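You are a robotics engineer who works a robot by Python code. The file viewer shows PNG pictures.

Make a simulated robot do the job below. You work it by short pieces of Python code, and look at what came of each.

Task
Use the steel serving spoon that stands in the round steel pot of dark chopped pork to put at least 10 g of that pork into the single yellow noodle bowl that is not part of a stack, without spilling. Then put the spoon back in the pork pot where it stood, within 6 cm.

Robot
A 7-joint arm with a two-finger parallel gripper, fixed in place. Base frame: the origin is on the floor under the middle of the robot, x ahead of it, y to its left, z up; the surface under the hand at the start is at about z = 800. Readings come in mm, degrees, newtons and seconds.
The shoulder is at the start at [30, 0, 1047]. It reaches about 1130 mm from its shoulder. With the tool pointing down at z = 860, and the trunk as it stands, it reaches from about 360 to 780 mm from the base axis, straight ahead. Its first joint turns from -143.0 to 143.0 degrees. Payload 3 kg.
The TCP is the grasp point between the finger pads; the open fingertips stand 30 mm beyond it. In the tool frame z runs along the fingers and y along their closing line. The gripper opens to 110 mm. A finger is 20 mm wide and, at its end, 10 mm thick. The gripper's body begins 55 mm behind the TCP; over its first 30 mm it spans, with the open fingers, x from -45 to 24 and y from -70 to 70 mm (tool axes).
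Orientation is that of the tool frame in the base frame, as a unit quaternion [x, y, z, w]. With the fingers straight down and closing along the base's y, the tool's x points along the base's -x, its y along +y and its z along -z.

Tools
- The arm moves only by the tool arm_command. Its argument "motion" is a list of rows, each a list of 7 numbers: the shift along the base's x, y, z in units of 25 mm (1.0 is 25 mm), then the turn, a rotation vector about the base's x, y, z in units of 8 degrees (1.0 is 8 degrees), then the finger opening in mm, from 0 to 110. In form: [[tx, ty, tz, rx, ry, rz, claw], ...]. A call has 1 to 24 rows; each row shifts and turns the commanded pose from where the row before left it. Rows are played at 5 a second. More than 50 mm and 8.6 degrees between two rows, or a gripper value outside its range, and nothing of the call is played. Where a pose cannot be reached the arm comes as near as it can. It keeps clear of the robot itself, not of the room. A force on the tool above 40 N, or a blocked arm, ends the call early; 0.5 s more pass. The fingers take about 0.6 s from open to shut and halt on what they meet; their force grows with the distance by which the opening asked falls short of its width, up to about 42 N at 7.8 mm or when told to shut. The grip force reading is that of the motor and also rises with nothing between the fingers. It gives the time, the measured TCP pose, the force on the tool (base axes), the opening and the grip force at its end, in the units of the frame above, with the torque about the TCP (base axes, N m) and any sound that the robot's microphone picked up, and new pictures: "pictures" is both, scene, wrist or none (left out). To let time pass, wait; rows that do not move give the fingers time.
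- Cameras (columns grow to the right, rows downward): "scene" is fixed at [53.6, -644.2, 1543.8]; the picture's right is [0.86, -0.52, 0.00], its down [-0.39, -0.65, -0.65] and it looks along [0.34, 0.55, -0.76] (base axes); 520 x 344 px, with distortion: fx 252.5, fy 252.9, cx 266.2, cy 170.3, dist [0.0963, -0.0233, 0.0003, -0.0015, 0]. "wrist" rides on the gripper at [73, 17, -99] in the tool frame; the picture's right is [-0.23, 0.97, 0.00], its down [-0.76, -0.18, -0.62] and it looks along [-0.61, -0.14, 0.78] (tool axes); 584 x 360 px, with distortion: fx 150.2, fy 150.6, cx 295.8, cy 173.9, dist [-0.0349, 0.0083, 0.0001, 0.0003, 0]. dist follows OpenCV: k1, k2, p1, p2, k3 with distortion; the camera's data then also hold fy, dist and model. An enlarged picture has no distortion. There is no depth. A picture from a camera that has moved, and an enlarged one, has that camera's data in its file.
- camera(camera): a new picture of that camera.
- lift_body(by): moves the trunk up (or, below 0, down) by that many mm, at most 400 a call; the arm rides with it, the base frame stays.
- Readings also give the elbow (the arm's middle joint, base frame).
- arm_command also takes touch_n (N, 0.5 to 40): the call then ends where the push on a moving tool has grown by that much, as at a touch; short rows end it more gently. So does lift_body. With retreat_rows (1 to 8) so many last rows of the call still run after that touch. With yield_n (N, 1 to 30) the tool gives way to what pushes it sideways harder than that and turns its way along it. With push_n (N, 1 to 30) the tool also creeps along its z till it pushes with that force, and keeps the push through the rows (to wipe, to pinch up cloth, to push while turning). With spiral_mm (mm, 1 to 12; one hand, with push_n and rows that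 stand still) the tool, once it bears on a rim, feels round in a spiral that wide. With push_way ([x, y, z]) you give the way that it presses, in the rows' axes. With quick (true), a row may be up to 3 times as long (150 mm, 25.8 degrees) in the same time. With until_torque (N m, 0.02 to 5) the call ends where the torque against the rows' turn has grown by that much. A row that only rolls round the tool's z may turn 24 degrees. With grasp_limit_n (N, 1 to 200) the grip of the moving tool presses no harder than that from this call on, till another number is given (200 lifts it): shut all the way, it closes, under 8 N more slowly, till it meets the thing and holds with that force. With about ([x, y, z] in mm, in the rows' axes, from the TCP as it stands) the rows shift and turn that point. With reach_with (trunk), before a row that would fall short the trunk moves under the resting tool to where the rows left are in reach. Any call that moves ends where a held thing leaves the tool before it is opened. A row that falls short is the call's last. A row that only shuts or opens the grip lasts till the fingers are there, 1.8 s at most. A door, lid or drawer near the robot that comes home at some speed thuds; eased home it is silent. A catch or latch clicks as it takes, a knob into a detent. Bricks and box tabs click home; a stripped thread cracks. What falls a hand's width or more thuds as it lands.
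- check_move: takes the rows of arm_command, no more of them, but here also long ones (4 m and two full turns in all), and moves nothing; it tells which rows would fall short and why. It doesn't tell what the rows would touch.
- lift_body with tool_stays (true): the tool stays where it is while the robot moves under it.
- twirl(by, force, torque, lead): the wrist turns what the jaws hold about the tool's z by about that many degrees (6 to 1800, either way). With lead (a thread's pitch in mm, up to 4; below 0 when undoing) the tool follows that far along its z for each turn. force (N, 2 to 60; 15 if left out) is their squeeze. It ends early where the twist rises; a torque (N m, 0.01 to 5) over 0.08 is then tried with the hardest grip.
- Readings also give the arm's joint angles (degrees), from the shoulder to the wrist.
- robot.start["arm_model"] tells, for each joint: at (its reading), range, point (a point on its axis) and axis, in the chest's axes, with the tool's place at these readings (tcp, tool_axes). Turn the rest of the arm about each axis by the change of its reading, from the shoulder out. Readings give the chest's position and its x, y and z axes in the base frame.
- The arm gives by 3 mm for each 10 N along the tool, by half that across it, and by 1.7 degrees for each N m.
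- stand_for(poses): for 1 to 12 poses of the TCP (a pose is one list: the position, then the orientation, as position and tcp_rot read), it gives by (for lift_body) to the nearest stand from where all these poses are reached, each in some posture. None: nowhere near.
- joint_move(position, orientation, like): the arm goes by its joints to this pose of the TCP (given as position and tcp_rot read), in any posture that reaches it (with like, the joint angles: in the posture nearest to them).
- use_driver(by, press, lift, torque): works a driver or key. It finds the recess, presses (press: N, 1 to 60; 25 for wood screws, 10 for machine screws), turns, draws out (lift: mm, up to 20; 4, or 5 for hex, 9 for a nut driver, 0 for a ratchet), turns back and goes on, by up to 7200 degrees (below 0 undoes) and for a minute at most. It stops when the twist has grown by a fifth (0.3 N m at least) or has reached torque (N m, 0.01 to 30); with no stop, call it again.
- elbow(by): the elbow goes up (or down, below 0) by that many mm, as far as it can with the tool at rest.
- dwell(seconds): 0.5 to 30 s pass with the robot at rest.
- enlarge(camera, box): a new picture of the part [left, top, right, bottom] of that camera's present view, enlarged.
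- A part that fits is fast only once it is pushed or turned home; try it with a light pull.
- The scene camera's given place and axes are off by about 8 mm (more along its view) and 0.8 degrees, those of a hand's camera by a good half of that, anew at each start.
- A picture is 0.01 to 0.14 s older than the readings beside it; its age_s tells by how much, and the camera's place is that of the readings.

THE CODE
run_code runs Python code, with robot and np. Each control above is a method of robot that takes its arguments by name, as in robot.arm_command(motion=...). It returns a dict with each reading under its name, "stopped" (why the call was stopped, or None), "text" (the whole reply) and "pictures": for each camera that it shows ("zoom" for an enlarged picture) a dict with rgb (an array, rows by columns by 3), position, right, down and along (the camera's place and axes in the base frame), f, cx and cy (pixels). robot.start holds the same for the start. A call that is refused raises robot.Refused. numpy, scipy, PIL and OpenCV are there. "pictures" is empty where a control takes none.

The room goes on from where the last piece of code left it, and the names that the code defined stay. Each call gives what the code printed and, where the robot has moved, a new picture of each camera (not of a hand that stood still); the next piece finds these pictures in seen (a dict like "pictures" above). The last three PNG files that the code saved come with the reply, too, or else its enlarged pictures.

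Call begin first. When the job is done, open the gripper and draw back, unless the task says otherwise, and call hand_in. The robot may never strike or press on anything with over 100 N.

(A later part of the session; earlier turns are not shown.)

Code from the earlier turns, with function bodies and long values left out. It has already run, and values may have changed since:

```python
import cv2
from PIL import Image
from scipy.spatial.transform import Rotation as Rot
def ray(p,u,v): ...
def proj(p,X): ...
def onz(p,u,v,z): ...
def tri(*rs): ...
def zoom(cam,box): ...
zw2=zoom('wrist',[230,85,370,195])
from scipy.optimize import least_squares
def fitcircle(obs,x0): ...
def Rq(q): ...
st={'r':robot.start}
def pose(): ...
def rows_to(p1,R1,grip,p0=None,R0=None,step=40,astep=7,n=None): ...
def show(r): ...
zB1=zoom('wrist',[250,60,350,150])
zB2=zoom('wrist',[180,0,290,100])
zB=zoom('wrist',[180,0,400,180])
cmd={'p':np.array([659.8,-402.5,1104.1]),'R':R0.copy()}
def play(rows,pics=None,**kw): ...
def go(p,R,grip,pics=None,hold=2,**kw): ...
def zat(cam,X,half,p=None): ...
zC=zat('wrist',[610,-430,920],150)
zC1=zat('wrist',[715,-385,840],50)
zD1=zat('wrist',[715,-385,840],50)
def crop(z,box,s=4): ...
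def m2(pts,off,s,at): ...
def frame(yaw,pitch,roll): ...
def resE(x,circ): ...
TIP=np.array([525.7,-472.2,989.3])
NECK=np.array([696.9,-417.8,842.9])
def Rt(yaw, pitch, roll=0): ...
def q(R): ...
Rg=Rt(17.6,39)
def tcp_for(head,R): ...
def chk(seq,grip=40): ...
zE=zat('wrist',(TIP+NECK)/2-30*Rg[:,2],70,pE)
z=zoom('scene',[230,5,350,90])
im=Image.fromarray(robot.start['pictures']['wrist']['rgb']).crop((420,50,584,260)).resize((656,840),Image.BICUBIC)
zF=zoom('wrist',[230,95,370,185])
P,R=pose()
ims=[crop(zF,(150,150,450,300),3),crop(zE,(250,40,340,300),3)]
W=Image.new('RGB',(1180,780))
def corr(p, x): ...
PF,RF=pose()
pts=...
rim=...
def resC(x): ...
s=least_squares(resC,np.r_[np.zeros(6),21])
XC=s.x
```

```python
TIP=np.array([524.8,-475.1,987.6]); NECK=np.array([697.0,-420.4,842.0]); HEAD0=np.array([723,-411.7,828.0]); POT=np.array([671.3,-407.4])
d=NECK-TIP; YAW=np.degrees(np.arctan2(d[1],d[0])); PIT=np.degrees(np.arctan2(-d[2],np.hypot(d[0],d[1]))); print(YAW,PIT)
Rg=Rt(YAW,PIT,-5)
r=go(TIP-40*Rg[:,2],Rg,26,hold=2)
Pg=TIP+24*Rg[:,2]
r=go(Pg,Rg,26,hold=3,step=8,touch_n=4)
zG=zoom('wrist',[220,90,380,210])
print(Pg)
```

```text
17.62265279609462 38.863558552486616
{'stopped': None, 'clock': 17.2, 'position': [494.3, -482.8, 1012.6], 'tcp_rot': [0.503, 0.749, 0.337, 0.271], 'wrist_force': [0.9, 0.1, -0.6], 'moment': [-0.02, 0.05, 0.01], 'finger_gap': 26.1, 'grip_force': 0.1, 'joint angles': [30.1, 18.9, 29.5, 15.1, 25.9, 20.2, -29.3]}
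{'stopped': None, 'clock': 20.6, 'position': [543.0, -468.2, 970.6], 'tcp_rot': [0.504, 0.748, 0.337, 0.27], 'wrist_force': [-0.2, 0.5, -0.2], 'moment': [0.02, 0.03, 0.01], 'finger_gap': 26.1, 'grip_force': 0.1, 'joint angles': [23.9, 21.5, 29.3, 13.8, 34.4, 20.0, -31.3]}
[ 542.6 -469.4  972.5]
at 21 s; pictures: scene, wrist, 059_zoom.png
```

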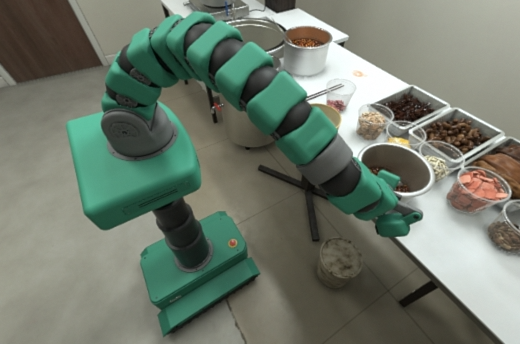

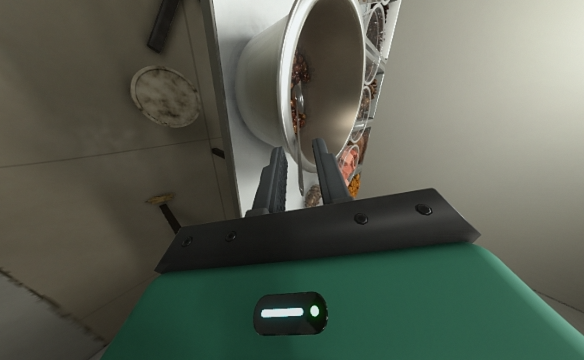

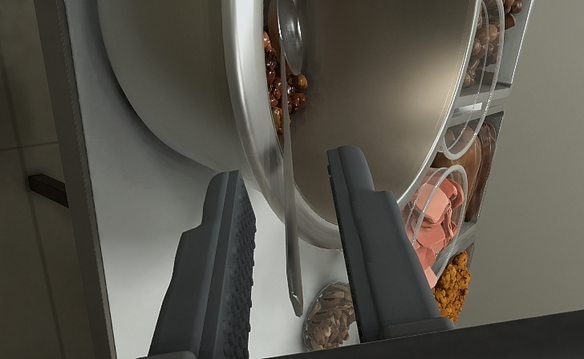

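```python
P,R=pose()
X,e=tri(ray(corr(zG,XC),297,308),ray(corr(zF,XC),284,216),ray(corr(zE,XC),299,279),ray(corr(zB2,XC),160,29),ray(corr(zC,XC),30,59)); print(X,e,R.T@(X-P))
print(proj(corr(zG,XC),[P+R@np.array([0,0,z]) for z in (-24,0,30,100,205)]))
```

```text
[ 524.9 -475.2  987.7] [0.1, 0.5, 0.7, 0.4, 0.3] [ -1.4   1.  -25.8]
[[291.5 299.6]
 [289.3 238.7]
 [287.4 184.5]
 [284.7 107.1]
 [282.6  47.1]]
at 21 s; pictures: none, as the robot has not moved
```

```python
r=go(cmd['p']+R@np.array([-1.2,0.8,0]),Rg,26,hold=2)
r=play([[0,0,0,0,0,0,g] for g in (20,14,9,5,0,0,0,0)])
r=robot.dwell(seconds=1); st['r']=r; show(r)
GRASP=(cmd['p'].copy(),cmd['R'].copy()); GRASPm=pose()
zG2=zoom('wrist',[220,50,380,210])
```

```text
{'stopped': None, 'clock': 21.3, 'position': [544.7, -470.0, 971.0], 'tcp_rot': [0.504, 0.748, 0.337, 0.27], 'wrist_force': [0.3, 0.4, -0.3], 'moment': [-0.01, 0.0, 0.0], 'finger_gap': 26.1, 'grip_force': 0.0, 'joint angles': [23.9, 21.6, 29.2, 13.7, 34.5, 20.1, -31.1]}
{'stopped': None, 'clock': 24.1, 'position': [545.2, -469.9, 971.2], 'tcp_rot': [0.501, 0.75, 0.335, 0.271], 'wrist_force': [-0.3, 0.0, 0.1], 'moment': [-0.01, 0.02, 0.01], 'finger_gap': 2.2, 'grip_force': 42.1, 'joint angles': [23.8, 21.6, 29.3, 13.7, 34.4, 20.1, -31.4]}
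{'stopped': None, 'clock': 25.5, 'position': [545.2, -469.9, 971.2], 'tcp_rot': [0.501, 0.75, 0.335, 0.271], 'wrist_force': [-1.2, 1.7, -0.8], 'moment': [0.01, 0.1, -0.01], 'finger_gap': 2.2, 'grip_force': 42.4, 'joint angles': [23.8, 21.6, 29.3, 13.7, 34.4, 20.1, -31.4]}
at 26 s; pictures: scene, wrist, 064_zoom.png
```

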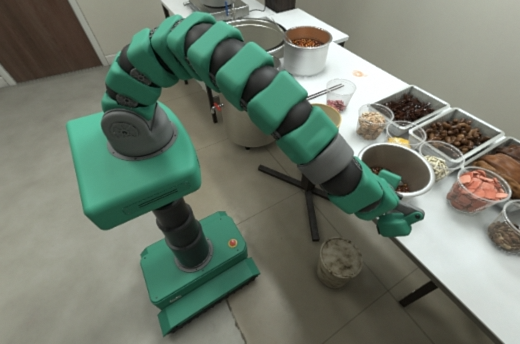

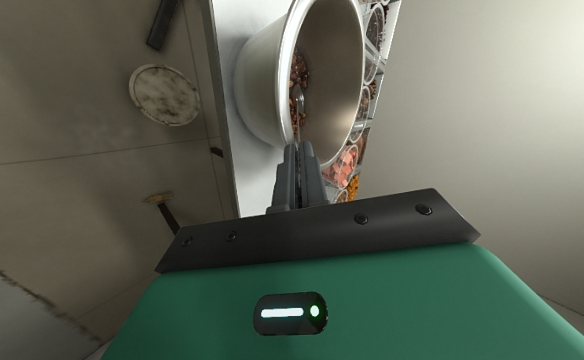

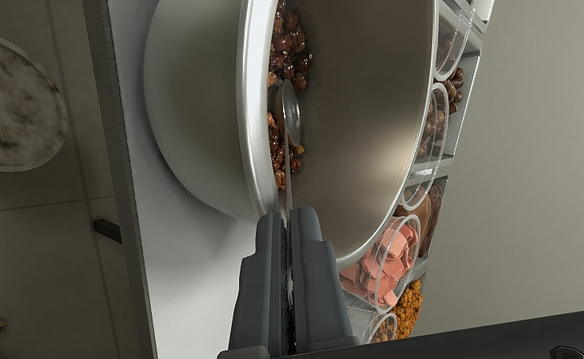

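```python
hT=GRASPm[1].T@(HEAD0-GRASPm[0]); print(hT)
r=go(cmd['p']+[-2,-0.6,20],Rg,0,hold=2,step=5,touch_n=6)
def head(): 
    P,R=pose(); return P+R@hT
def goh(h,R,**kw):
    # move the spoon's head on a straight line, turning about it
    step=kw.pop('step',10); astep=kw.pop('astep',3); hold=kw.pop('hold',2); pics=kw.pop('pics',None)
    return play(rowsh([(h,R)],step,astep)+[[0]*7]*hold,pics,**kw)
def rowsh(wps,step=10,astep=3):
    p,Rc=cmd['p'].copy(),cmd['R'].copy(); rows=[]
    for h,R in wps:
        h0=p+Rc@hT; h=np.array(h,float); rv=Rot.from_matrix(R@Rc.T).as_rotvec(); Rs=Rc.copy()
        n=int(max(1,np.ceil(np.linalg.norm(h-h0)/step),np.ceil(np.degrees(np.linalg.norm(rv))/astep)))
        for i in range(1,n+1):
            Ri=Rot.from_rotvec(rv*i/n).as_matrix()@Rs; pi=h0+(h-h0)*i/n-Ri@hT
            rows+=rows_to(pi,Ri,0,p0=p,R0=Rc,n=1); p,Rc=pi,Ri
    return rows
r=goh([690,-412,905],Rt(YAW,55,0),hold=4)
print(head())
zH=zoom('wrist',[220,30,400,160])
zH1=zoom('wrist',[265,75,335,125])
zH2=zoom('scene',[350,135,440,215])
```

```text
[  2.2   6.4 235.5]
{'stopped': None, 'clock': 31.5, 'position': [541.6, -470.4, 993.7], 'tcp_rot': [0.501, 0.751, 0.335, 0.271], 'wrist_force': [-0.5, -0.8, -0.5], 'moment': [-0.01, 0.07, 0.02], 'finger_gap': 2.2, 'grip_force': 41.5, 'joint angles': [25.1, 20.5, 28.8, 14.1, 31.9, 19.9, -29.5]}
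{'stopped': None, 'clock': 34.1, 'position': [558.7, -454.9, 1092.7], 'tcp_rot': [0.564, 0.768, 0.244, 0.179], 'wrist_force': [0.8, 1.6, -1.2], 'moment': [0.02, 0.09, 0.0], 'finger_gap': 2.2, 'grip_force': 42.0, 'joint angles': [35.2, 16.7, 15.0, 15.5, 18.7, 19.1, 3.1]}
[ 692.6 -410.5  904. ]
at 34 s; pictures: scene, wrist, 068_zoom.png, 069_zoom.png, 070_zoom.png
```

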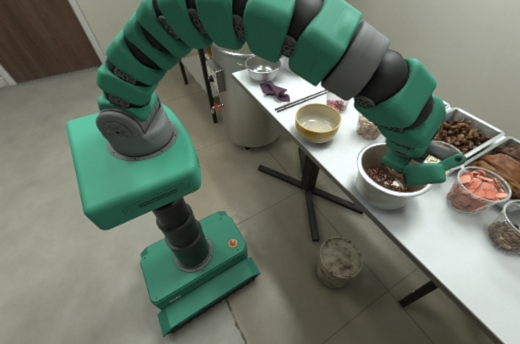

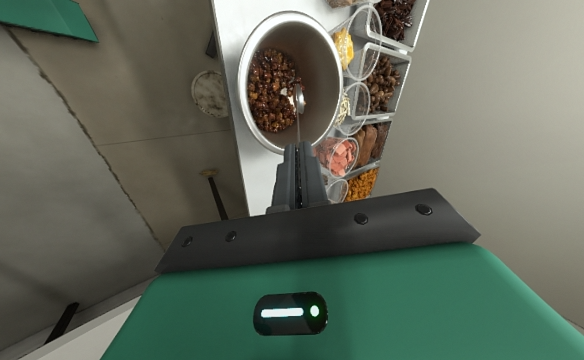

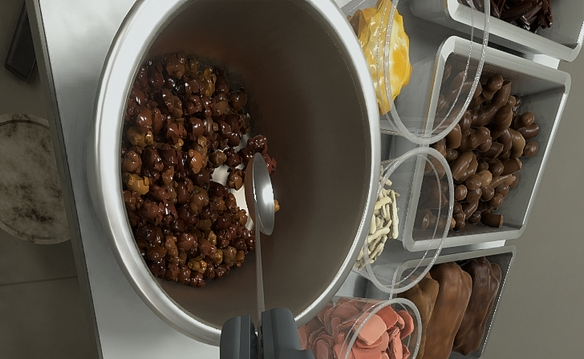

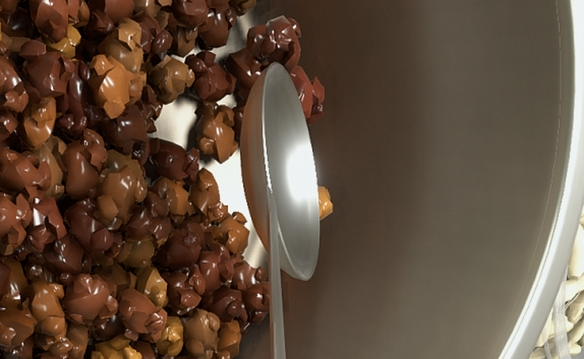

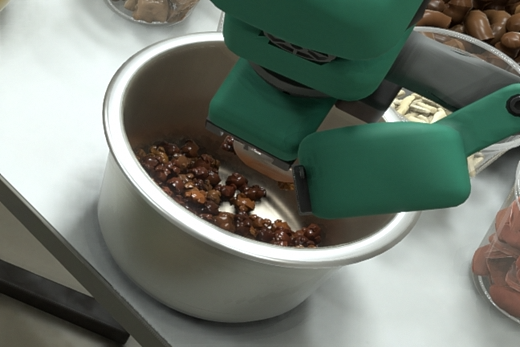

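```python
P,R=pose(); zc=corr(zH1,XC)
rp=[(276,63),(265,78),(263,120),(268,190),(282,250),(295,275),(306,280),(317,260),(319,215),(312,150),(298,95),(286,70)]
def resH(x):
    c=P+R@x[:3]; F=R@Rot.from_euler('xz',[x[3],x[4]],degrees=True).as_matrix()
    a=np.linspace(0,2*np.pi,720); C=c+28.7*(np.outer(np.cos(a),F[:,0])+np.outer(np.sin(a),F[:,2]))
    uv=proj(zc,C); return [np.min(np.linalg.norm(uv-p,axis=1)) for p in rp]+[(x[2]-235.5)/2]
s=least_squares(resH,[2,6,235,-16,0],diff_step=1e-2); print(s.x,s.fun)
def sl(X):
    X=np.array(X,float); e=np.array([np.cos(np.radians(YAW)),np.sin(np.radians(YAW))]); n=np.array([-e[1],e[0]])
    return np.array([(X[:2]-POT)@e,(X[:2]-POT)@n,X[2]])
def W_(s,l,z):
    e=np.array([np.cos(np.radians(YAW)),np.sin(np.radians(YAW))]); n=np.array([-e[1],e[0]])
    return np.r_[POT+s*e+l*n,z]
im=zH['rgb'].copy(); zc=corr(zH,XC); a=np.linspace(0,2*np.pi,100)
im=cv2.resize(im,None,fx=2,fy=2,interpolation=cv2.INTER_CUBIC)
for rr,zz,col in[(112.6,933,(0,255,0)),(101,933,(0,255,0)),(86,825,(255,255,0)),(75,813,(0,255,255))]:
    for u,v in proj(zc,np.c_[POT[0]+rr*np.cos(a),POT[1]+rr*np.sin(a),np.full(100,zz)]): cv2.circle(im,(int(2*u),int(2*v)),1,col,-1)
Image.fromarray(im).save('m.png'); print(sl(HEAD0))
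```

```text
[  2.7   5.6 236.5 -13.7   0.8] [0.3 0.6 1.3 0.4 0.8 0.2 0.9 0.6 0.3 0.2 0.2 0.2 0.5]
[ 48.  -19.8 828. ]
at 34 s; pictures: m.png
```

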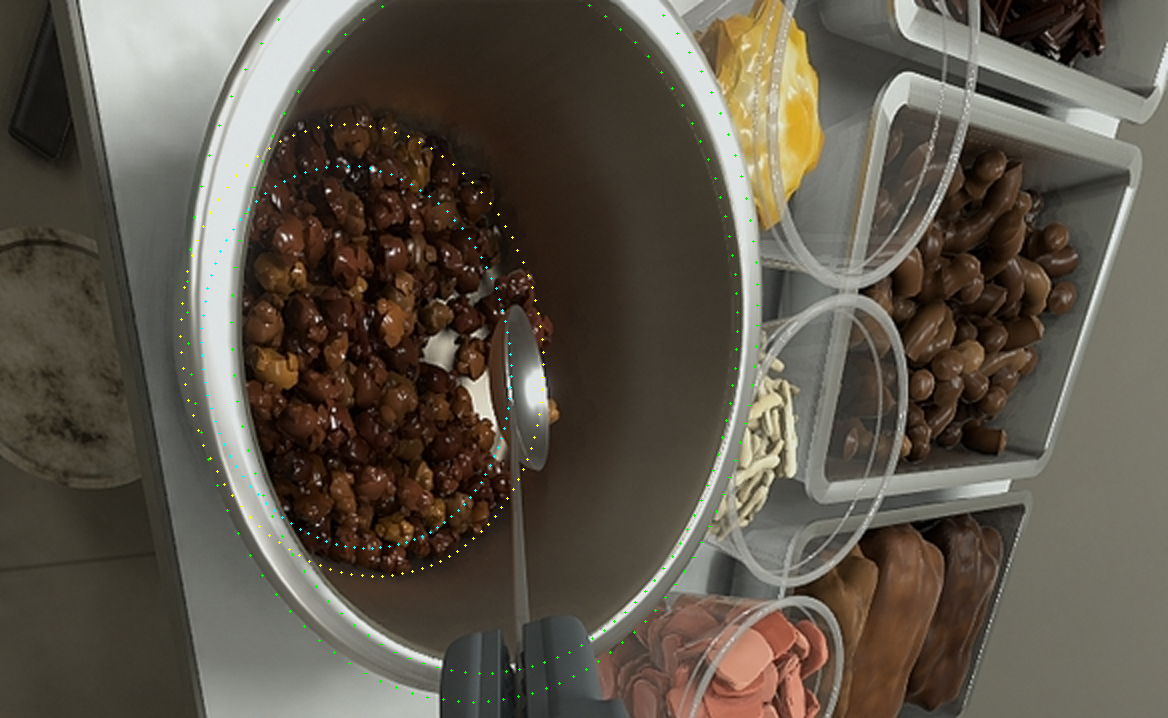

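```python
hT=np.array([2.7,5.8,236.3])
r=goh(W_(30,0,990),Rt(YAW,17,0),step=15,astep=4,hold=1)
r=goh([665,-38,990],Rt(45,17,0),step=18,astep=3,hold=4)
print(head())
pI=robot.camera(camera='wrist')['pictures']['wrist']
zI=zat('wrist',[665,-38,880],90,pI)
zI2=zoom('scene',[280,60,400,160])
```

```text
{'stopped': None, 'clock': 36.8, 'position': [482.8, -469.4, 1052.5], 'tcp_rot': [0.476, 0.65, 0.477, 0.35], 'wrist_force': [-0.2, 0.4, -0.4], 'moment': [-0.02, 0.1, 0.0], 'finger_gap': 2.2, 'grip_force': 41.7, 'joint angles': [34.0, 19.2, 32.5, 16.4, 41.1, 24.1, -40.1]}
{'stopped': None, 'clock': 42.6, 'position': [506.8, -198.8, 1052.5], 'tcp_rot': [0.31, 0.742, 0.549, 0.229], 'wrist_force': [0.5, 0.5, -1.2], 'moment': [-0.06, 0.09, -0.01], 'finger_gap': 2.2, 'grip_force': 42.1, 'joint angles': [35.2, 15.9, 28.8, 26.5, 31.9, 18.9, -54.3]}
[666.8 -36.8 988.9]
at 45 s; pictures: scene, wrist, 076_zoom.png, 077_zoom.png
```

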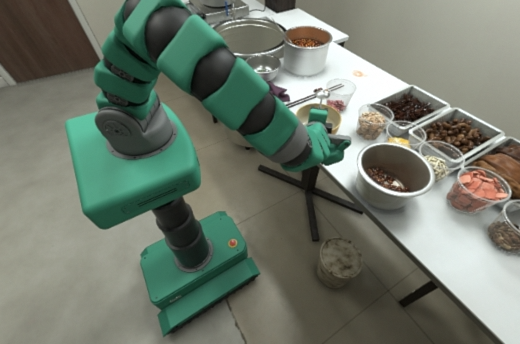

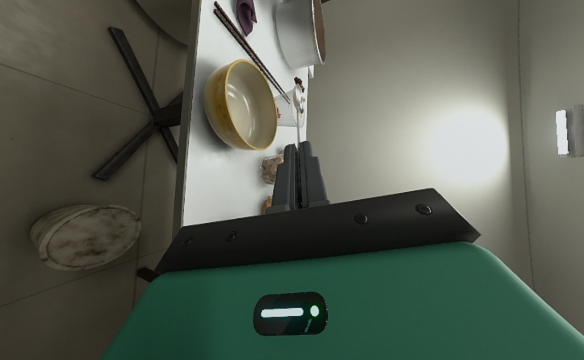

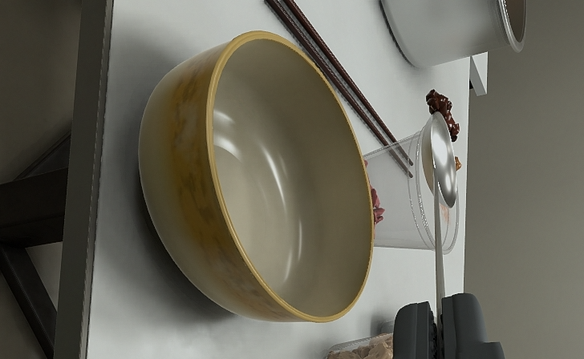

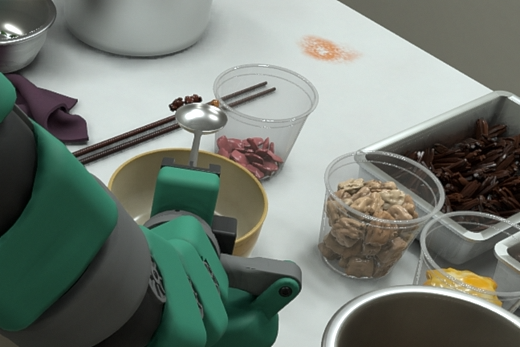

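```python
z1=zoom('wrist',[270,68,330,118])
z2=zoom('scene',[305,78,345,108])
ob=[(corr(zI,XC),[(255,31),(222,55),(206,120),(216,200),(250,275),(290,313),(322,322),(355,303),(374,240),(364,160),(335,90),(295,45)]),(corr(zw2,XC),[(136,190),(160,125),(215,76),(280,64),(360,90),(405,145),(418,195),(390,265),(280,316),(200,293),(150,240)])]
print(fitcircle(ob,[660,-40,880,85]))
```

```text
(array([666. , -41.8, 889.7,  94.2]), array([-0.4, -0.8,  0. ,  2. ,  3. ,  1.1, -0.1, -0.6,  1.5,  1.7,  2. ,
       -0.1,  0.2, -1.6,  0.4, -0.1, -1. , -2. ,  0.1, -0.4, -0.7, -2.6,
       -1.7]))
at 49 s; pictures: 079_zoom.png, 080_zoom.png
```

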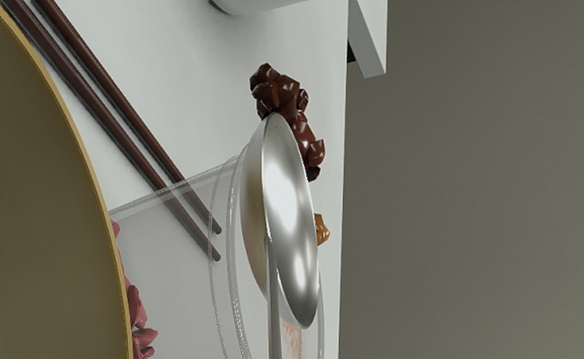

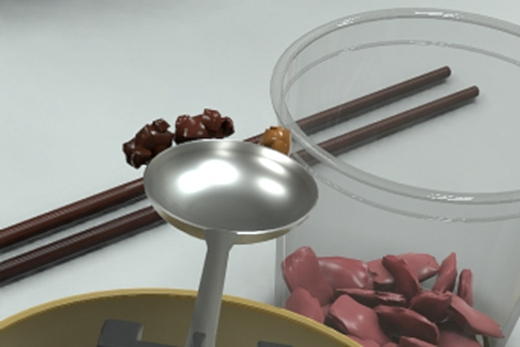

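```python
BOWL=np.array([666,-42.])
seq=[(tcp_for([662,-46,880],Rt(45,28,0)),Rt(45,28,0)),(tcp_for([662,-46,868],Rt(45,32,100)),Rt(45,32,100))]
chk(seq,0)
r=goh([660,-48,885],Rt(45,28,0),step=10,astep=2,hold=2)
r=goh([660,-48,870],Rt(45,32,100),step=10,astep=6,hold=4)
print(head())
z1=zoom('wrist',[230,40,380,150])
z2=zoom('scene',[285,95,355,150])
```

```text
every row is in reach
{'stopped': None, 'clock': 55.1, 'position': [514.2, -198.3, 989.6], 'tcp_rot': [0.33, 0.793, 0.472, 0.199], 'wrist_force': [-0.1, -0.6, -1.1], 'moment': [-0.06, 0.06, -0.03], 'finger_gap': 2.2, 'grip_force': 41.8, 'joint angles': [31.9, 16.9, 27.3, 26.3, 31.4, 15.7, -54.0]}
{'stopped': None, 'clock': 59.7, 'position': [514.1, -184.1, 993.6], 'tcp_rot': [0.835, 0.265, 0.428, -0.223], 'wrist_force': [0.4, 0.0, -0.2], 'moment': [-0.04, 0.06, -0.01], 'finger_gap': 2.2, 'grip_force': 41.8, 'joint angles': [41.4, 16.6, 11.0, 28.4, 60.7, 16.7, 33.2]}
[660.  -46.3 868.7]
at 60 s; pictures: scene, wrist, 084_zoom.png, 085_zoom.png
```

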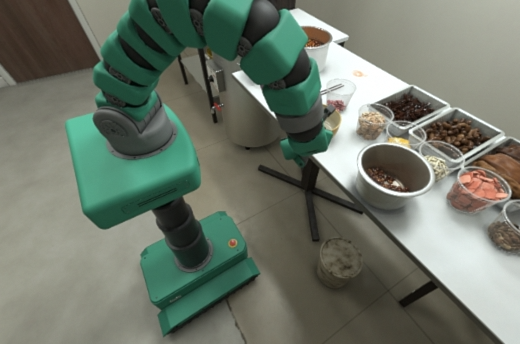

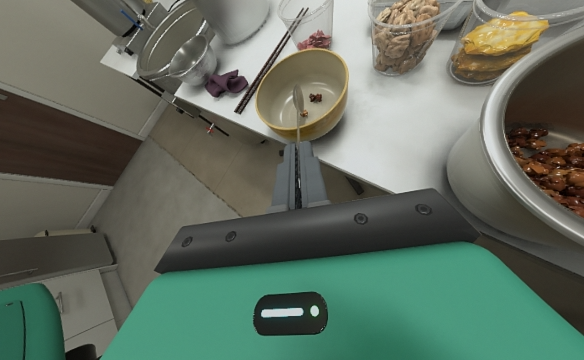

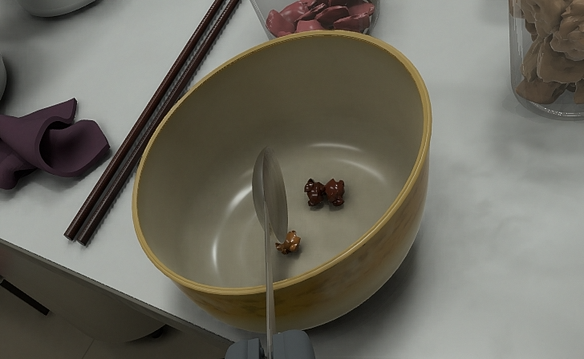

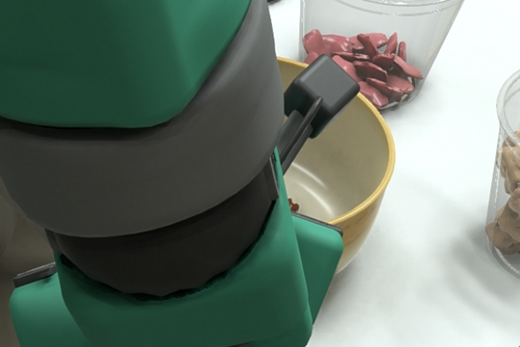

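```python
r=goh([660,-48,890],Rt(45,28,0),step=10,astep=7,hold=0)
r=play(rowsh([([665,-42,975],Rt(45,20,0)),(W_(10,0,985),Rt(YAW,25,0))],step=20,astep=4)+[[0]*7]*2)
seq=[(tcp_for(W_(s,0,z),Rt(YAW,p)),Rt(YAW,p)) for s,z,p in[(-45,900,70),(-45,865,70),(-15,838,62),(15,831,50),(50,829,40),(55,860,33),(40,960,15)]]
chk(seq,0)
r=play(rowsh([(W_(-20,0,950),Rt(YAW,62,0)),(W_(-48,0,900),Rt(YAW,70,0))],step=12,astep=4)+[[0]*7]*4)
print(sl(head()))
zJ=zoom('wrist',[220,30,400,160])
```

```text
{'stopped': None, 'clock': 63.6, 'position': [513.5, -198.4, 994.4], 'tcp_rot': [0.333, 0.791, 0.473, 0.201], 'wrist_force': [-0.3, 0.4, 0.4], 'moment': [-0.06, 0.04, -0.03], 'finger_gap': 2.2, 'grip_force': 42.4, 'joint angles': [30.3, 17.0, 29.5, 26.0, 28.1, 15.5, -52.7]}
{'stopped': None, 'clock': 69.3, 'position': [477.4, -471.6, 1079.9], 'tcp_rot': [0.501, 0.68, 0.429, 0.32], 'wrist_force': [-0.4, 0.5, -0.2], 'moment': [-0.01, 0.06, -0.01], 'finger_gap': 2.2, 'grip_force': 42.0, 'joint angles': [36.2, 17.2, 30.8, 17.4, 32.5, 21.5, -33.4]}
every row is in reach
{'stopped': None, 'clock': 73.8, 'position': [545.4, -450.3, 1118.2], 'tcp_rot': [0.581, 0.795, 0.137, 0.105], 'wrist_force': [1.0, -0.6, -0.4], 'moment': [-0.03, 0.0, 0.0], 'finger_gap': 2.2, 'grip_force': 42.0, 'joint angles': [30.3, 16.7, 14.1, 13.9, 1.2, 21.3, 18.2]}
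[-47.2  -1.8 897.9]
at 74 s; pictures: scene, wrist, 092_zoom.png
```

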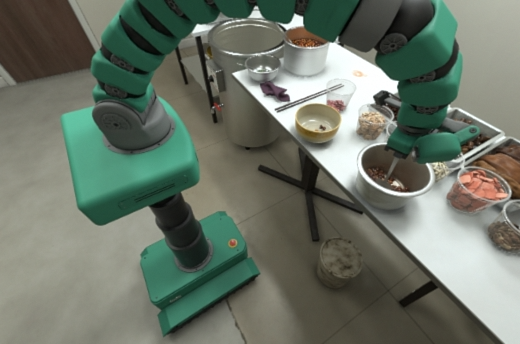

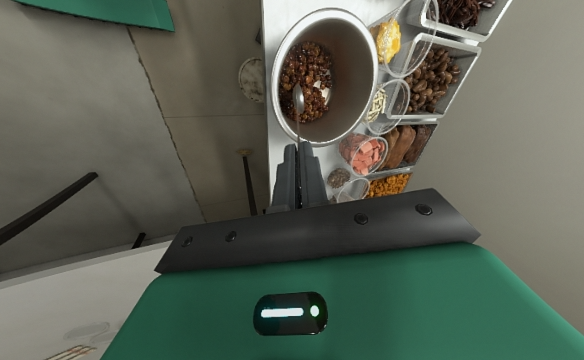

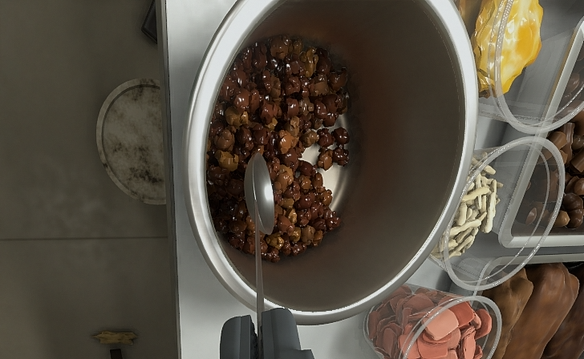

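```python
def stepto(s,z,p,l=0,roll=0,tn=4,step=4,hold=1):
    r=robot_play(rowsh([(W_(s,l,z),Rt(YAW,p,roll))],step=step,astep=1.5)+[[0]*7]*hold,touch_n=tn)
    P,R=pose()
    print('head',sl(head()),'F',r['wrist_force'],'Mtool',np.round(R.T@np.array(r['moment']),2).tolist(),'gap',r['finger_gap'],r['stopped'])
    return r
def robot_play(rows,**kw):
    global show
    s0=show; show=lambda r:[print(l) for l in r['text'].split('\n') if 'sound' in l or 'short' in l or 'heard' in l]
    try: return play(rows,**kw)
    finally: show=s0
for s,z,p in [(-48,880,70),(-44,868,70),(-37,857,68),(-28,848,65)]:
    r=stepto(s,z,p)
    if r['stopped']: break
zJ=zoom('wrist',[240,50,360,140])
```

```text
head [-46.7  -2.1 878.4] F [0.6, 0.0, 0.9] Mtool [-0.09, -0.04, -0.01] gap 2.2 None
head [-43.   -1.8 866.4] F [0.3, 0.8, 2.0] Mtool [-0.31, 0.06, 0.0] gap 2.2 None
head [-34.2  -1.7 857.6] F [0.5, 0.3, 1.3] Mtool [-0.34, 0.02, -0.02] gap 2.2 None
head [-25.7  -2.6 847.3] F [0.2, -0.2, 2.4] Mtool [-0.36, -0.06, -0.04] gap 2.7 None
at 81 s; pictures: scene, wrist, 098_zoom.png
```

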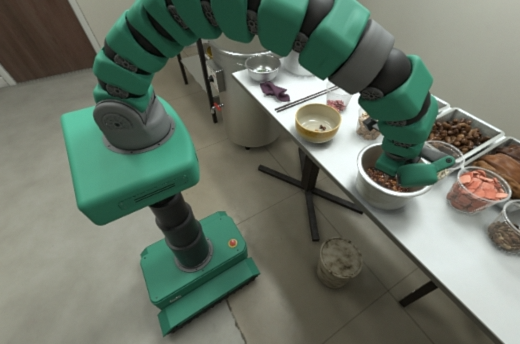

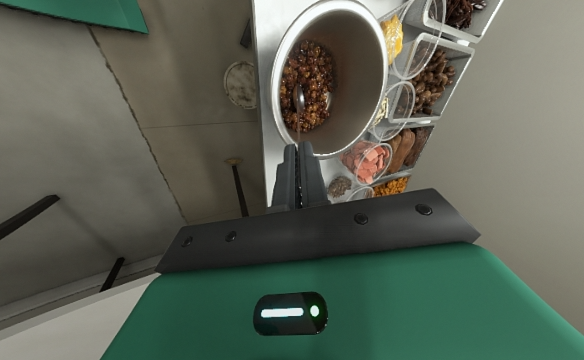

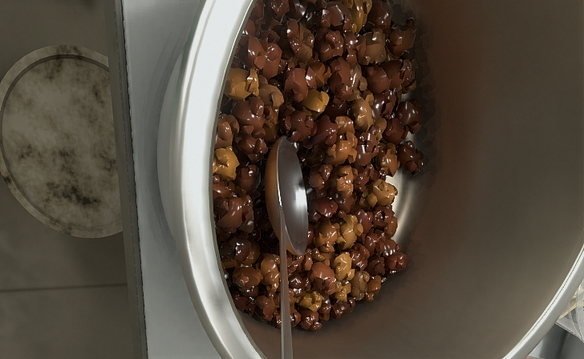

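```python
for s,z,p in [(-16,840,62),(-4,836,58),(10,833,53)]:
    r=stepto(s,z,p)
    if r['stopped']: break
zJ=zoom('wrist',[240,50,360,140])
```

```text
head [-15.3  -3.3 840. ] F [-0.7, -0.4, 3.1] Mtool [-0.2, -0.18, 0.02] gap 2.2 None
head [ -4.2  -2.5 835. ] F [-1.1, -1.1, 2.6] Mtool [-0.08, -0.28, 0.04] gap 2.2 None
head [ 10.5  -1.  831. ] F [-0.4, -0.8, 1.2] Mtool [0.01, 0.02, 0.03] gap 2.5 None
at 90 s; pictures: scene, wrist, 103_zoom.png
```

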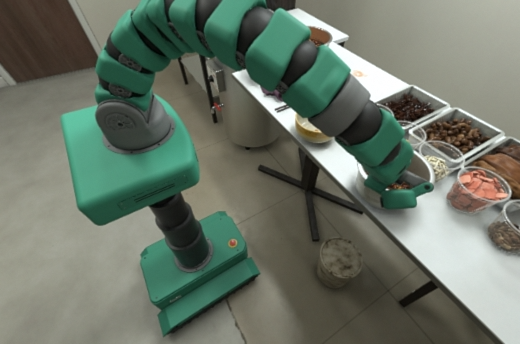

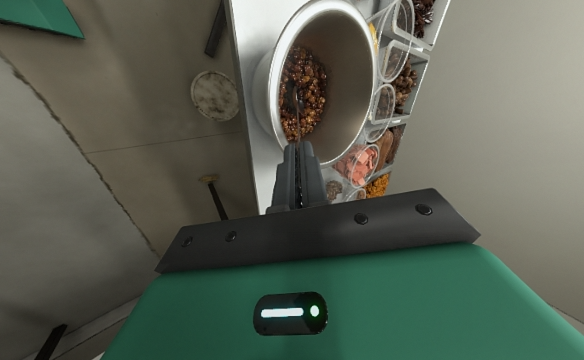

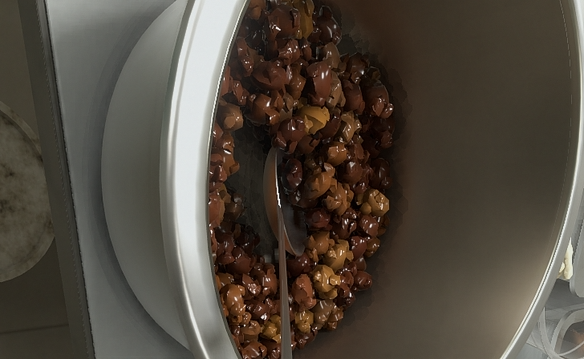

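```python
for s,z,p in [(22,831,48),(33,831,44),(42,833,40.5)]:
    r=stepto(s,z,p)
    if r['stopped']: break
zJ=zoom('wrist',[240,50,360,140])
```

```text
head [ 21.3  -2.2 830.4] F [-0.3, 0.9, 1.8] Mtool [-0.13, 0.04, 0.01] gap 2.5 stopped in row 5: the force on the tool changed by as much as was asked; the commanded pose now lies on the row's line, as far along as the tool got
at 96 s; pictures: scene, wrist, 106_zoom.png
```

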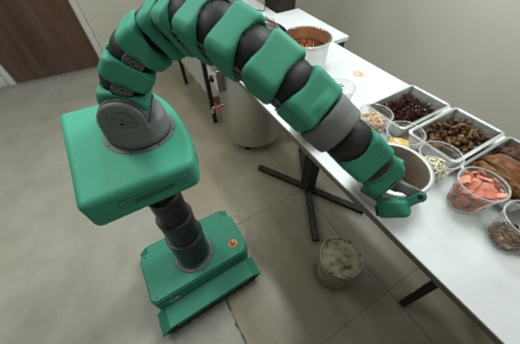

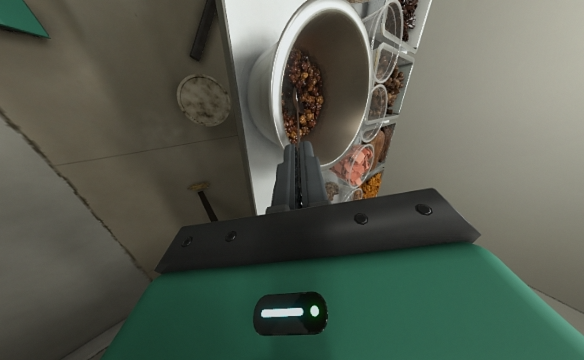

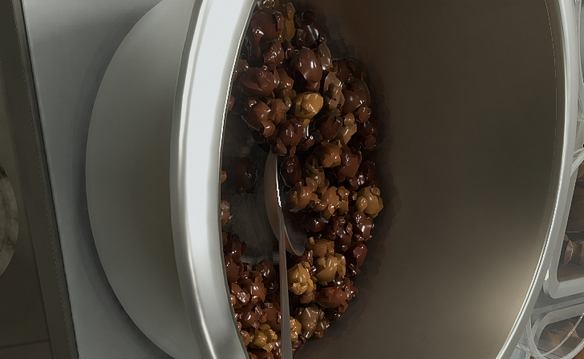

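```python
for s,z,p in [(31,833,44.5),(40,835,41)]:
    r=stepto(s,z,p)
    if r['stopped']: break
zJ=zoom('wrist',[220,0,400,170])
def overlay(z,circs,name='m.png',sc=2):
    im=cv2.resize(z['rgb'].copy(),None,fx=sc,fy=sc,interpolation=cv2.INTER_CUBIC); zc=corr(z,XC); a=np.linspace(0,2*np.pi,100)
    for c,rr,zz,col in circs:
        for u,v in proj(zc,np.c_[c[0]+rr*np.cos(a),c[1]+rr*np.sin(a),np.full(100,zz)]): cv2.circle(im,(int(sc*u),int(sc*v)),1,col,-1)
    Image.fromarray(im).save(name)
overlay(zJ,[(POT,112.6,933,(0,255,0))])
z=zoom('wrist',[255,65,345,130]); Image.fromarray(z['rgb']).save('n.png')
```

```text
head [ 27.9  -1.  829.8] F [-1.5, 0.2, -1.0] Mtool [0.36, -0.11, 0.04] gap 2.5 None
head [ 37.8  -1.6 831.7] F [-1.5, -0.3, -1.0] Mtool [0.42, 0.02, 0.03] gap 2.5 None
at 104 s; pictures: scene, wrist, m.png, n.png
```

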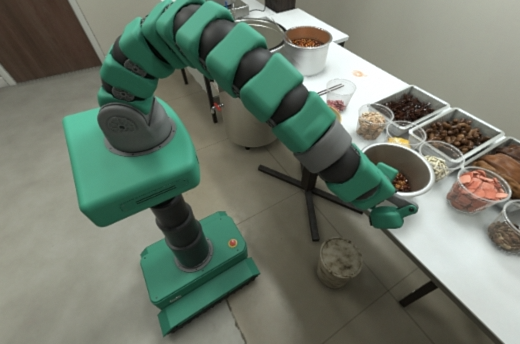

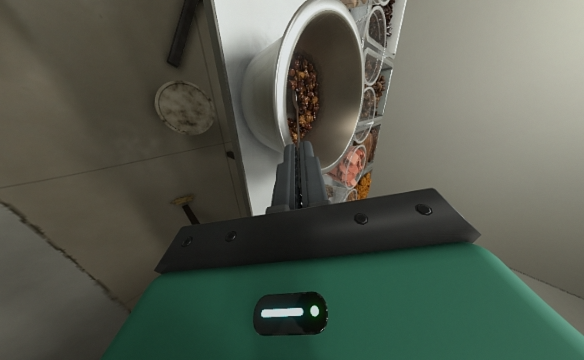

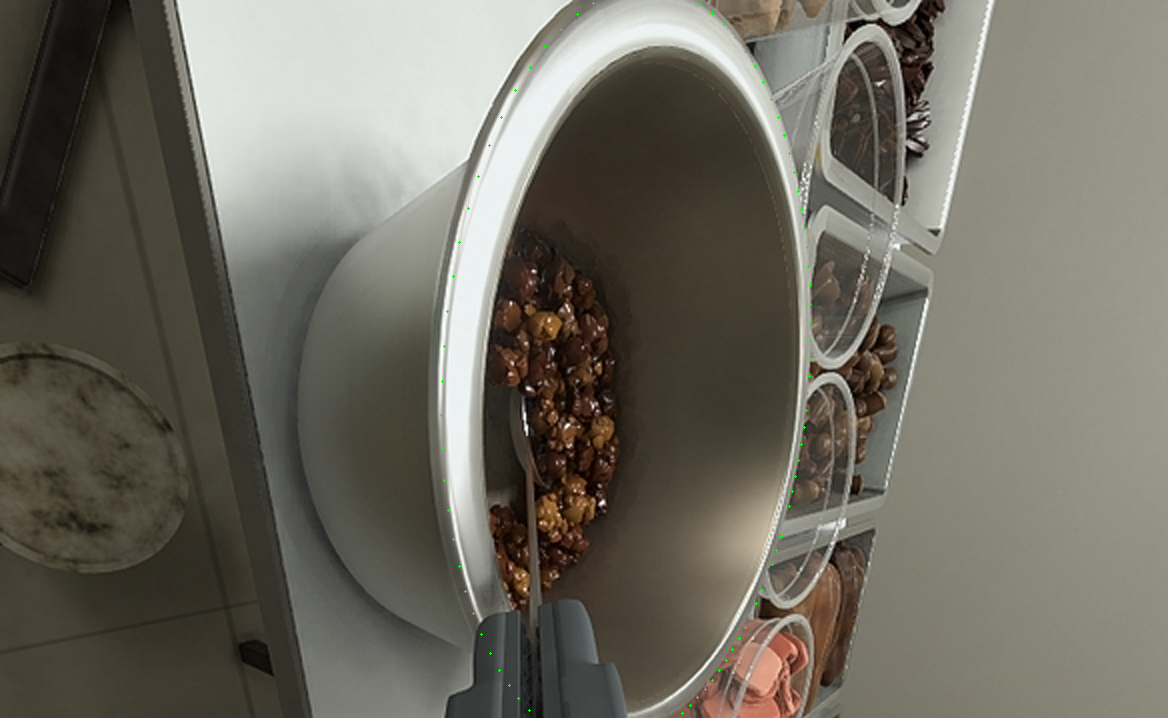

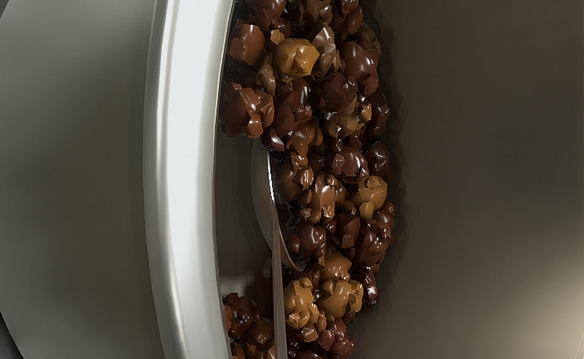

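```python
for s,z,p in [(43,846,37),(43,862,32),(42,882,26),(38,903,20),(30,922,15.5)]:
    r=stepto(s,z,p,tn=5,hold=0)
    if r['stopped']: break
r=robot.dwell(seconds=1.5); st['r']=r; show(r)
z=zoom('wrist',[255,65,345,130]); z2=zoom('scene',[370,135,430,190])
```

```text
head [ 41.1  -0.3 841.4] F [-1.2, 0.2, -2.8] Mtool [0.45, -0.04, -0.0] gap 2.5 None
head [ 41.5  -1.4 858.1] F [-1.2, 0.2, -2.0] Mtool [0.38, 0.01, -0.0] gap 2.5 None
head [ 43.   -1.3 880.6] F [0.0, -0.2, -0.2] Mtool [0.26, -0.01, -0.02] gap 2.5 None
head [ 38.7  -0.1 901.9] F [0.3, 0.2, -1.3] Mtool [0.2, -0.02, -0.02] gap 2.5 None
head [ 31.1   0.  921.8] F [0.2, -0.8, -0.4] Mtool [0.19, 0.04, -0.02] gap 2.8 None
{'stopped': None, 'clock': 118.7, 'position': [483.3, -469.6, 979.3], 'tcp_rot': [0.47, 0.642, 0.488, 0.358], 'wrist_force': [0.6, 0.4, -0.9], 'moment': [-0.03, 0.24, 0.0], 'finger_gap': 2.8, 'grip_force': 41.8, 'joint angles': [36.0, 24.9, 29.0, 15.7, 56.3, 26.5, -51.9]}
at 120 s; pictures: scene, wrist, 119_zoom.png, 120_zoom.png
```

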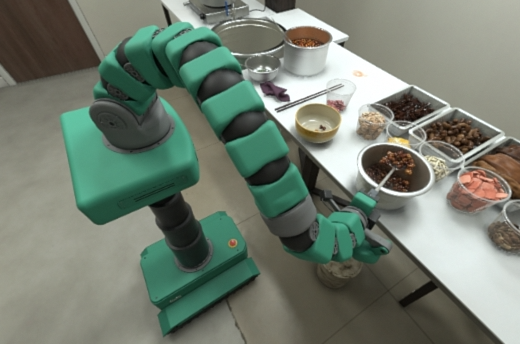

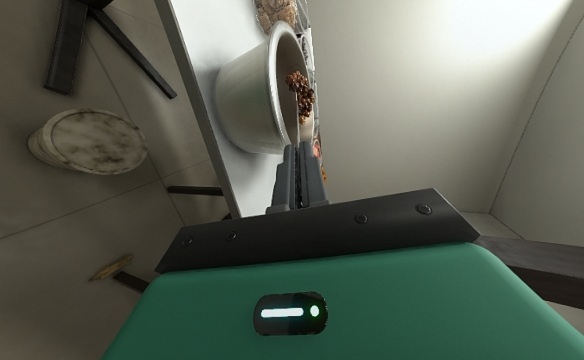

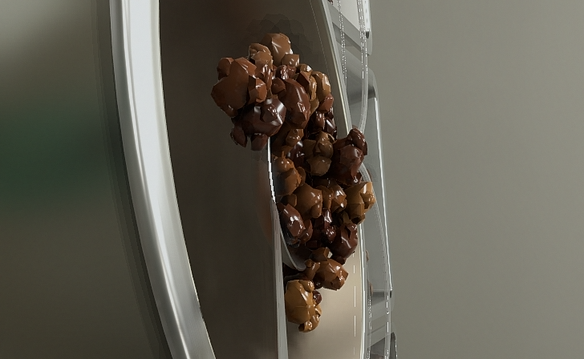

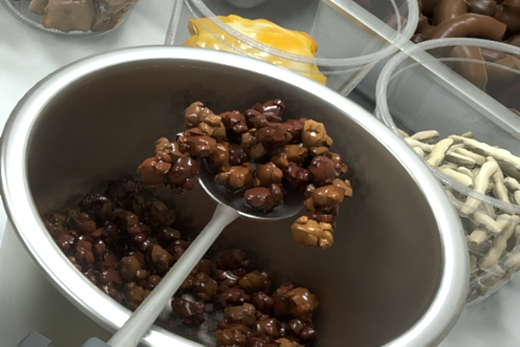

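```python
print(pose()[0]-cmd['p'], np.degrees(Rot.from_matrix(pose()[1]@cmd['R'].T).as_rotvec()))
r=stepto(10,925,17,tn=5,hold=1)
def shake(vec,n):
    v=np.array(vec,float)/25; rows=[list(v)+[0,0,0,0]]
    for i in range(n): rows+=[list(-2*v)+[0,0,0,0],list(2*v)+[0,0,0,0]]
    rows+=[list(-v)+[0,0,0,0]]+[[0]*7]*3
    return play(rows)
r=shake([0,0,6],5)
z=zoom('wrist',[255,65,345,130]); z2=zoom('scene',[365,138,425,193])
```

```text
[ 1.1  0.7 -0.3] [-0.  -0.  -0.1]
head [  9.5   0.6 923.4] F [0.7, -0.6, -1.7] Mtool [0.23, 0.02, -0.04] gap 2.8 None
{'stopped': None, 'clock': 128.8, 'position': [466.3, -475.4, 987.7], 'tcp_rot': [0.475, 0.65, 0.478, 0.351], 'wrist_force': [1.1, -0.2, -0.9], 'moment': [-0.05, 0.22, 0.02], 'finger_gap': 2.8, 'grip_force': 41.6, 'joint angles': [37.1, 24.0, 29.8, 15.9, 51.6, 26.1, -50.5]}
at 130 s; pictures: scene, wrist, 124_zoom.png, 125_zoom.png
```

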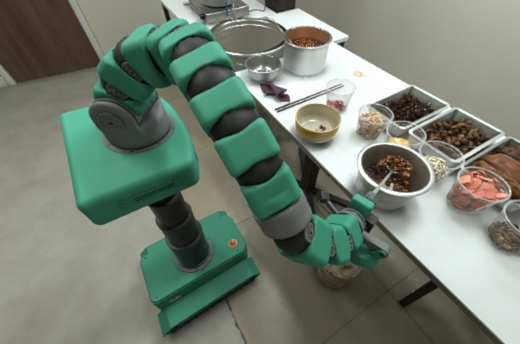

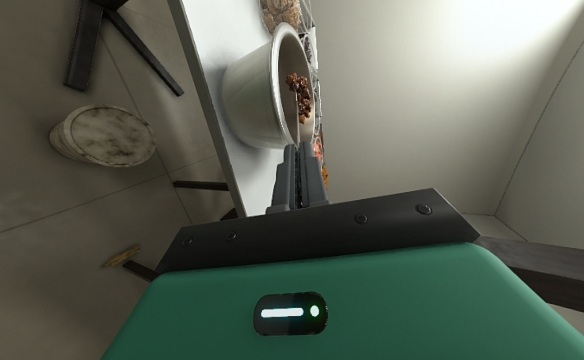

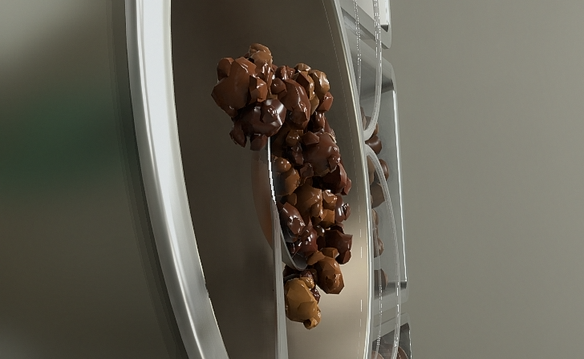

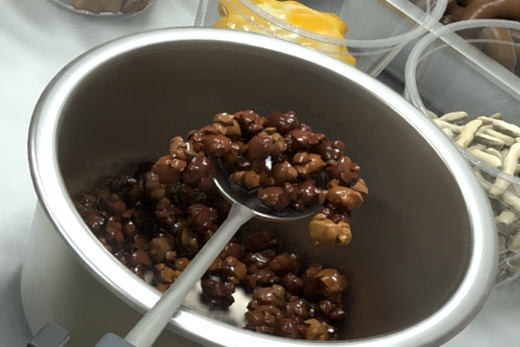

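```python
r=stepto(15,912,21,tn=5,hold=0)
r=goh(W_(15,-8,912),Rt(YAW,21,-25),astep=3,hold=2)
r=shake([0,0,5],3)
za=zoom('wrist',[255,65,345,130])
r=goh(W_(15,8,912),Rt(YAW,21,22),astep=3,hold=2)
r=shake([0,0,5],3)
r=goh(W_(15,0,925),Rt(YAW,16,0),astep=3,hold=3)
z=zoom('wrist',[255,65,345,130]); z2=zoom('scene',[365,138,425,193])
```

```text
head [ 15.2  -1.8 910.9] F [0.4, 0.3, -1.5] Mtool [0.18, -0.01, 0.03] gap 2.8 None
{'stopped': None, 'clock': 136.9, 'position': [478.2, -482.3, 992.3], 'tcp_rot': [0.329, 0.756, 0.372, 0.427], 'wrist_force': [-0.6, 0.2, -1.6], 'moment': [-0.05, 0.15, 0.01], 'finger_gap': 2.2, 'grip_force': 42.4, 'joint angles': [36.6, 23.7, 28.6, 15.5, 50.6, 24.9, -72.4]}
{'stopped': None, 'clock': 139.5, 'position': [478.5, -482.2, 992.1], 'tcp_rot': [0.329, 0.756, 0.372, 0.427], 'wrist_force': [-1.2, -0.4, -1.1], 'moment': [-0.06, 0.17, 0.01], 'finger_gap': 2.2, 'grip_force': 42.1, 'joint angles': [36.1, 23.6, 28.9, 15.5, 50.3, 25.0, -72.3]}
{'stopped': None, 'clock': 143.3, 'position': [472.5, -464.5, 990.3], 'tcp_rot': [0.605, 0.561, 0.511, 0.242], 'wrist_force': [0.5, -0.2, -1.0], 'moment': [-0.08, 0.18, 0.0], 'finger_gap': 2.2, 'grip_force': 41.7, 'joint angles': [44.3, 22.6, 24.3, 18.5, 53.3, 23.0, -30.8]}
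{'stopped': None, 'clock': 145.8, 'position': [472.5, -464.4, 990.2], 'tcp_rot': [0.605, 0.561, 0.511, 0.242], 'wrist_force': [0.4, 0.8, -1.0], 'moment': [-0.06, 0.17, 0.02], 'finger_gap': 2.2, 'grip_force': 41.6, 'joint angles': [43.8, 22.6, 24.7, 18.4, 52.9, 23.0, -30.7]}
{'stopped': None, 'clock': 148.3, 'position': [469.4, -475.7, 984.7], 'tcp_rot': [0.472, 0.646, 0.485, 0.353], 'wrist_force': [0.2, 0.1, -0.6], 'moment': [-0.07, 0.15, 0.02], 'finger_gap': 2.2, 'grip_force': 42.3, 'joint angles': [40.1, 24.5, 27.3, 16.3, 55.2, 26.2, -52.5]}
at 149 s; pictures: scene, wrist, 130_zoom.png, 134_zoom.png, 135_zoom.png
```

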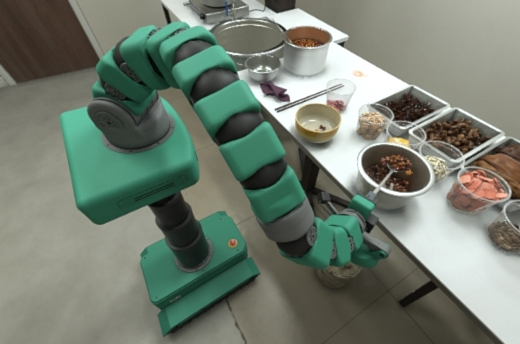

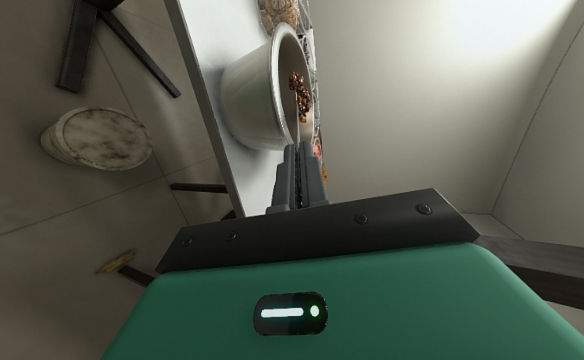

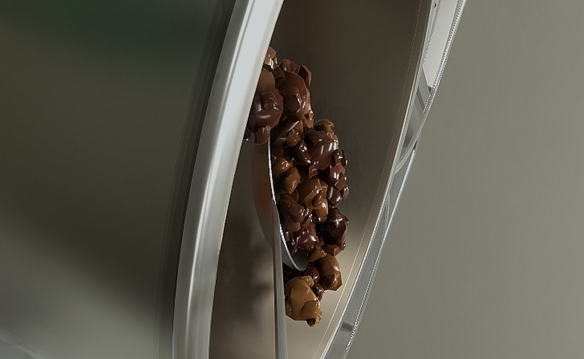

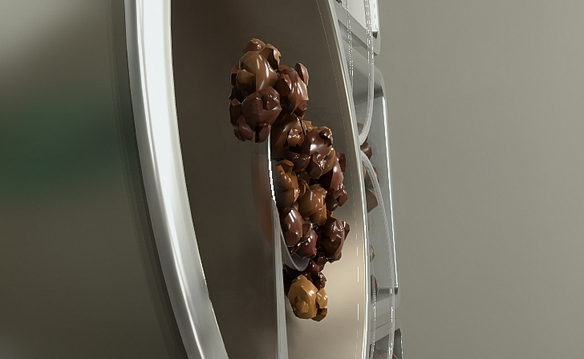

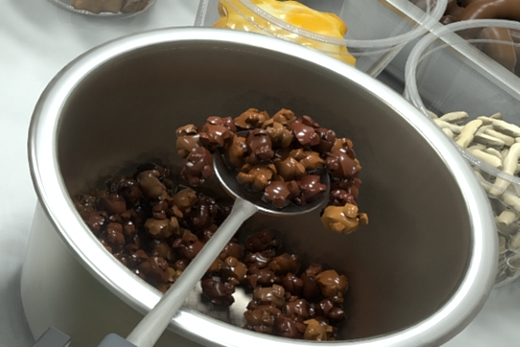

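```python
def smooth(h,R,n=22,hold=2,**kw):
    p,Rc=cmd['p'].copy(),cmd['R'].copy(); rows=[]
    h0=p+Rc@hT; h=np.array(h,float); rv=Rot.from_matrix(R@Rc.T).as_rotvec(); Rs=Rc.copy()
    for i in range(1,n+1):
        f=0.5-0.5*np.cos(np.pi*i/n)
        Ri=Rot.from_rotvec(rv*f).as_matrix()@Rs; pi=h0+(h-h0)*f-Ri@hT
        rows+=rows_to(pi,Ri,0,p0=p,R0=Rc,n=1); p,Rc=pi,Ri
    rows+=[[0]*7]*hold
    t=robot.check_move(motion=[[float(x) for x in r] for r in rows])['text']
    if 'every row is in reach' not in t: print(t); return None
    return play(rows,**kw)
r=smooth(W_(10,0,972),Rt(YAW,15,0),n=10)
za=zoom('wrist',[255,65,345,130])
r=smooth([662,-48,965],Rt(45,15,0),n=22)
z=zoom('wrist',[255,65,345,130]); z2=zoom('scene',[290,80,420,190])
print(head())
```

```text
{'stopped': None, 'clock': 151.2, 'position': [464.4, -477.0, 1027.5], 'tcp_rot': [0.467, 0.642, 0.491, 0.358], 'wrist_force': [-1.1, 0.4, -0.7], 'moment': [-0.04, 0.19, 0.0], 'finger_gap': 2.2, 'grip_force': 41.7, 'joint angles': [42.2, 22.4, 27.4, 17.2, 51.4, 25.7, -49.8]}
{'stopped': None, 'clock': 156.1, 'position': [502.5, -212.4, 1021.7], 'tcp_rot': [0.304, 0.734, 0.561, 0.232], 'wrist_force': [-0.7, 0.6, 0.1], 'moment': [-0.15, 0.18, 0.02], 'finger_gap': 2.2, 'grip_force': 42.2, 'joint angles': [35.6, 19.4, 26.6, 25.0, 39.1, 21.4, -63.6]}
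[662.8 -48.1 965.2]
at 156 s; pictures: scene, wrist, 139_zoom.png, 142_zoom.png, 143_zoom.png
```

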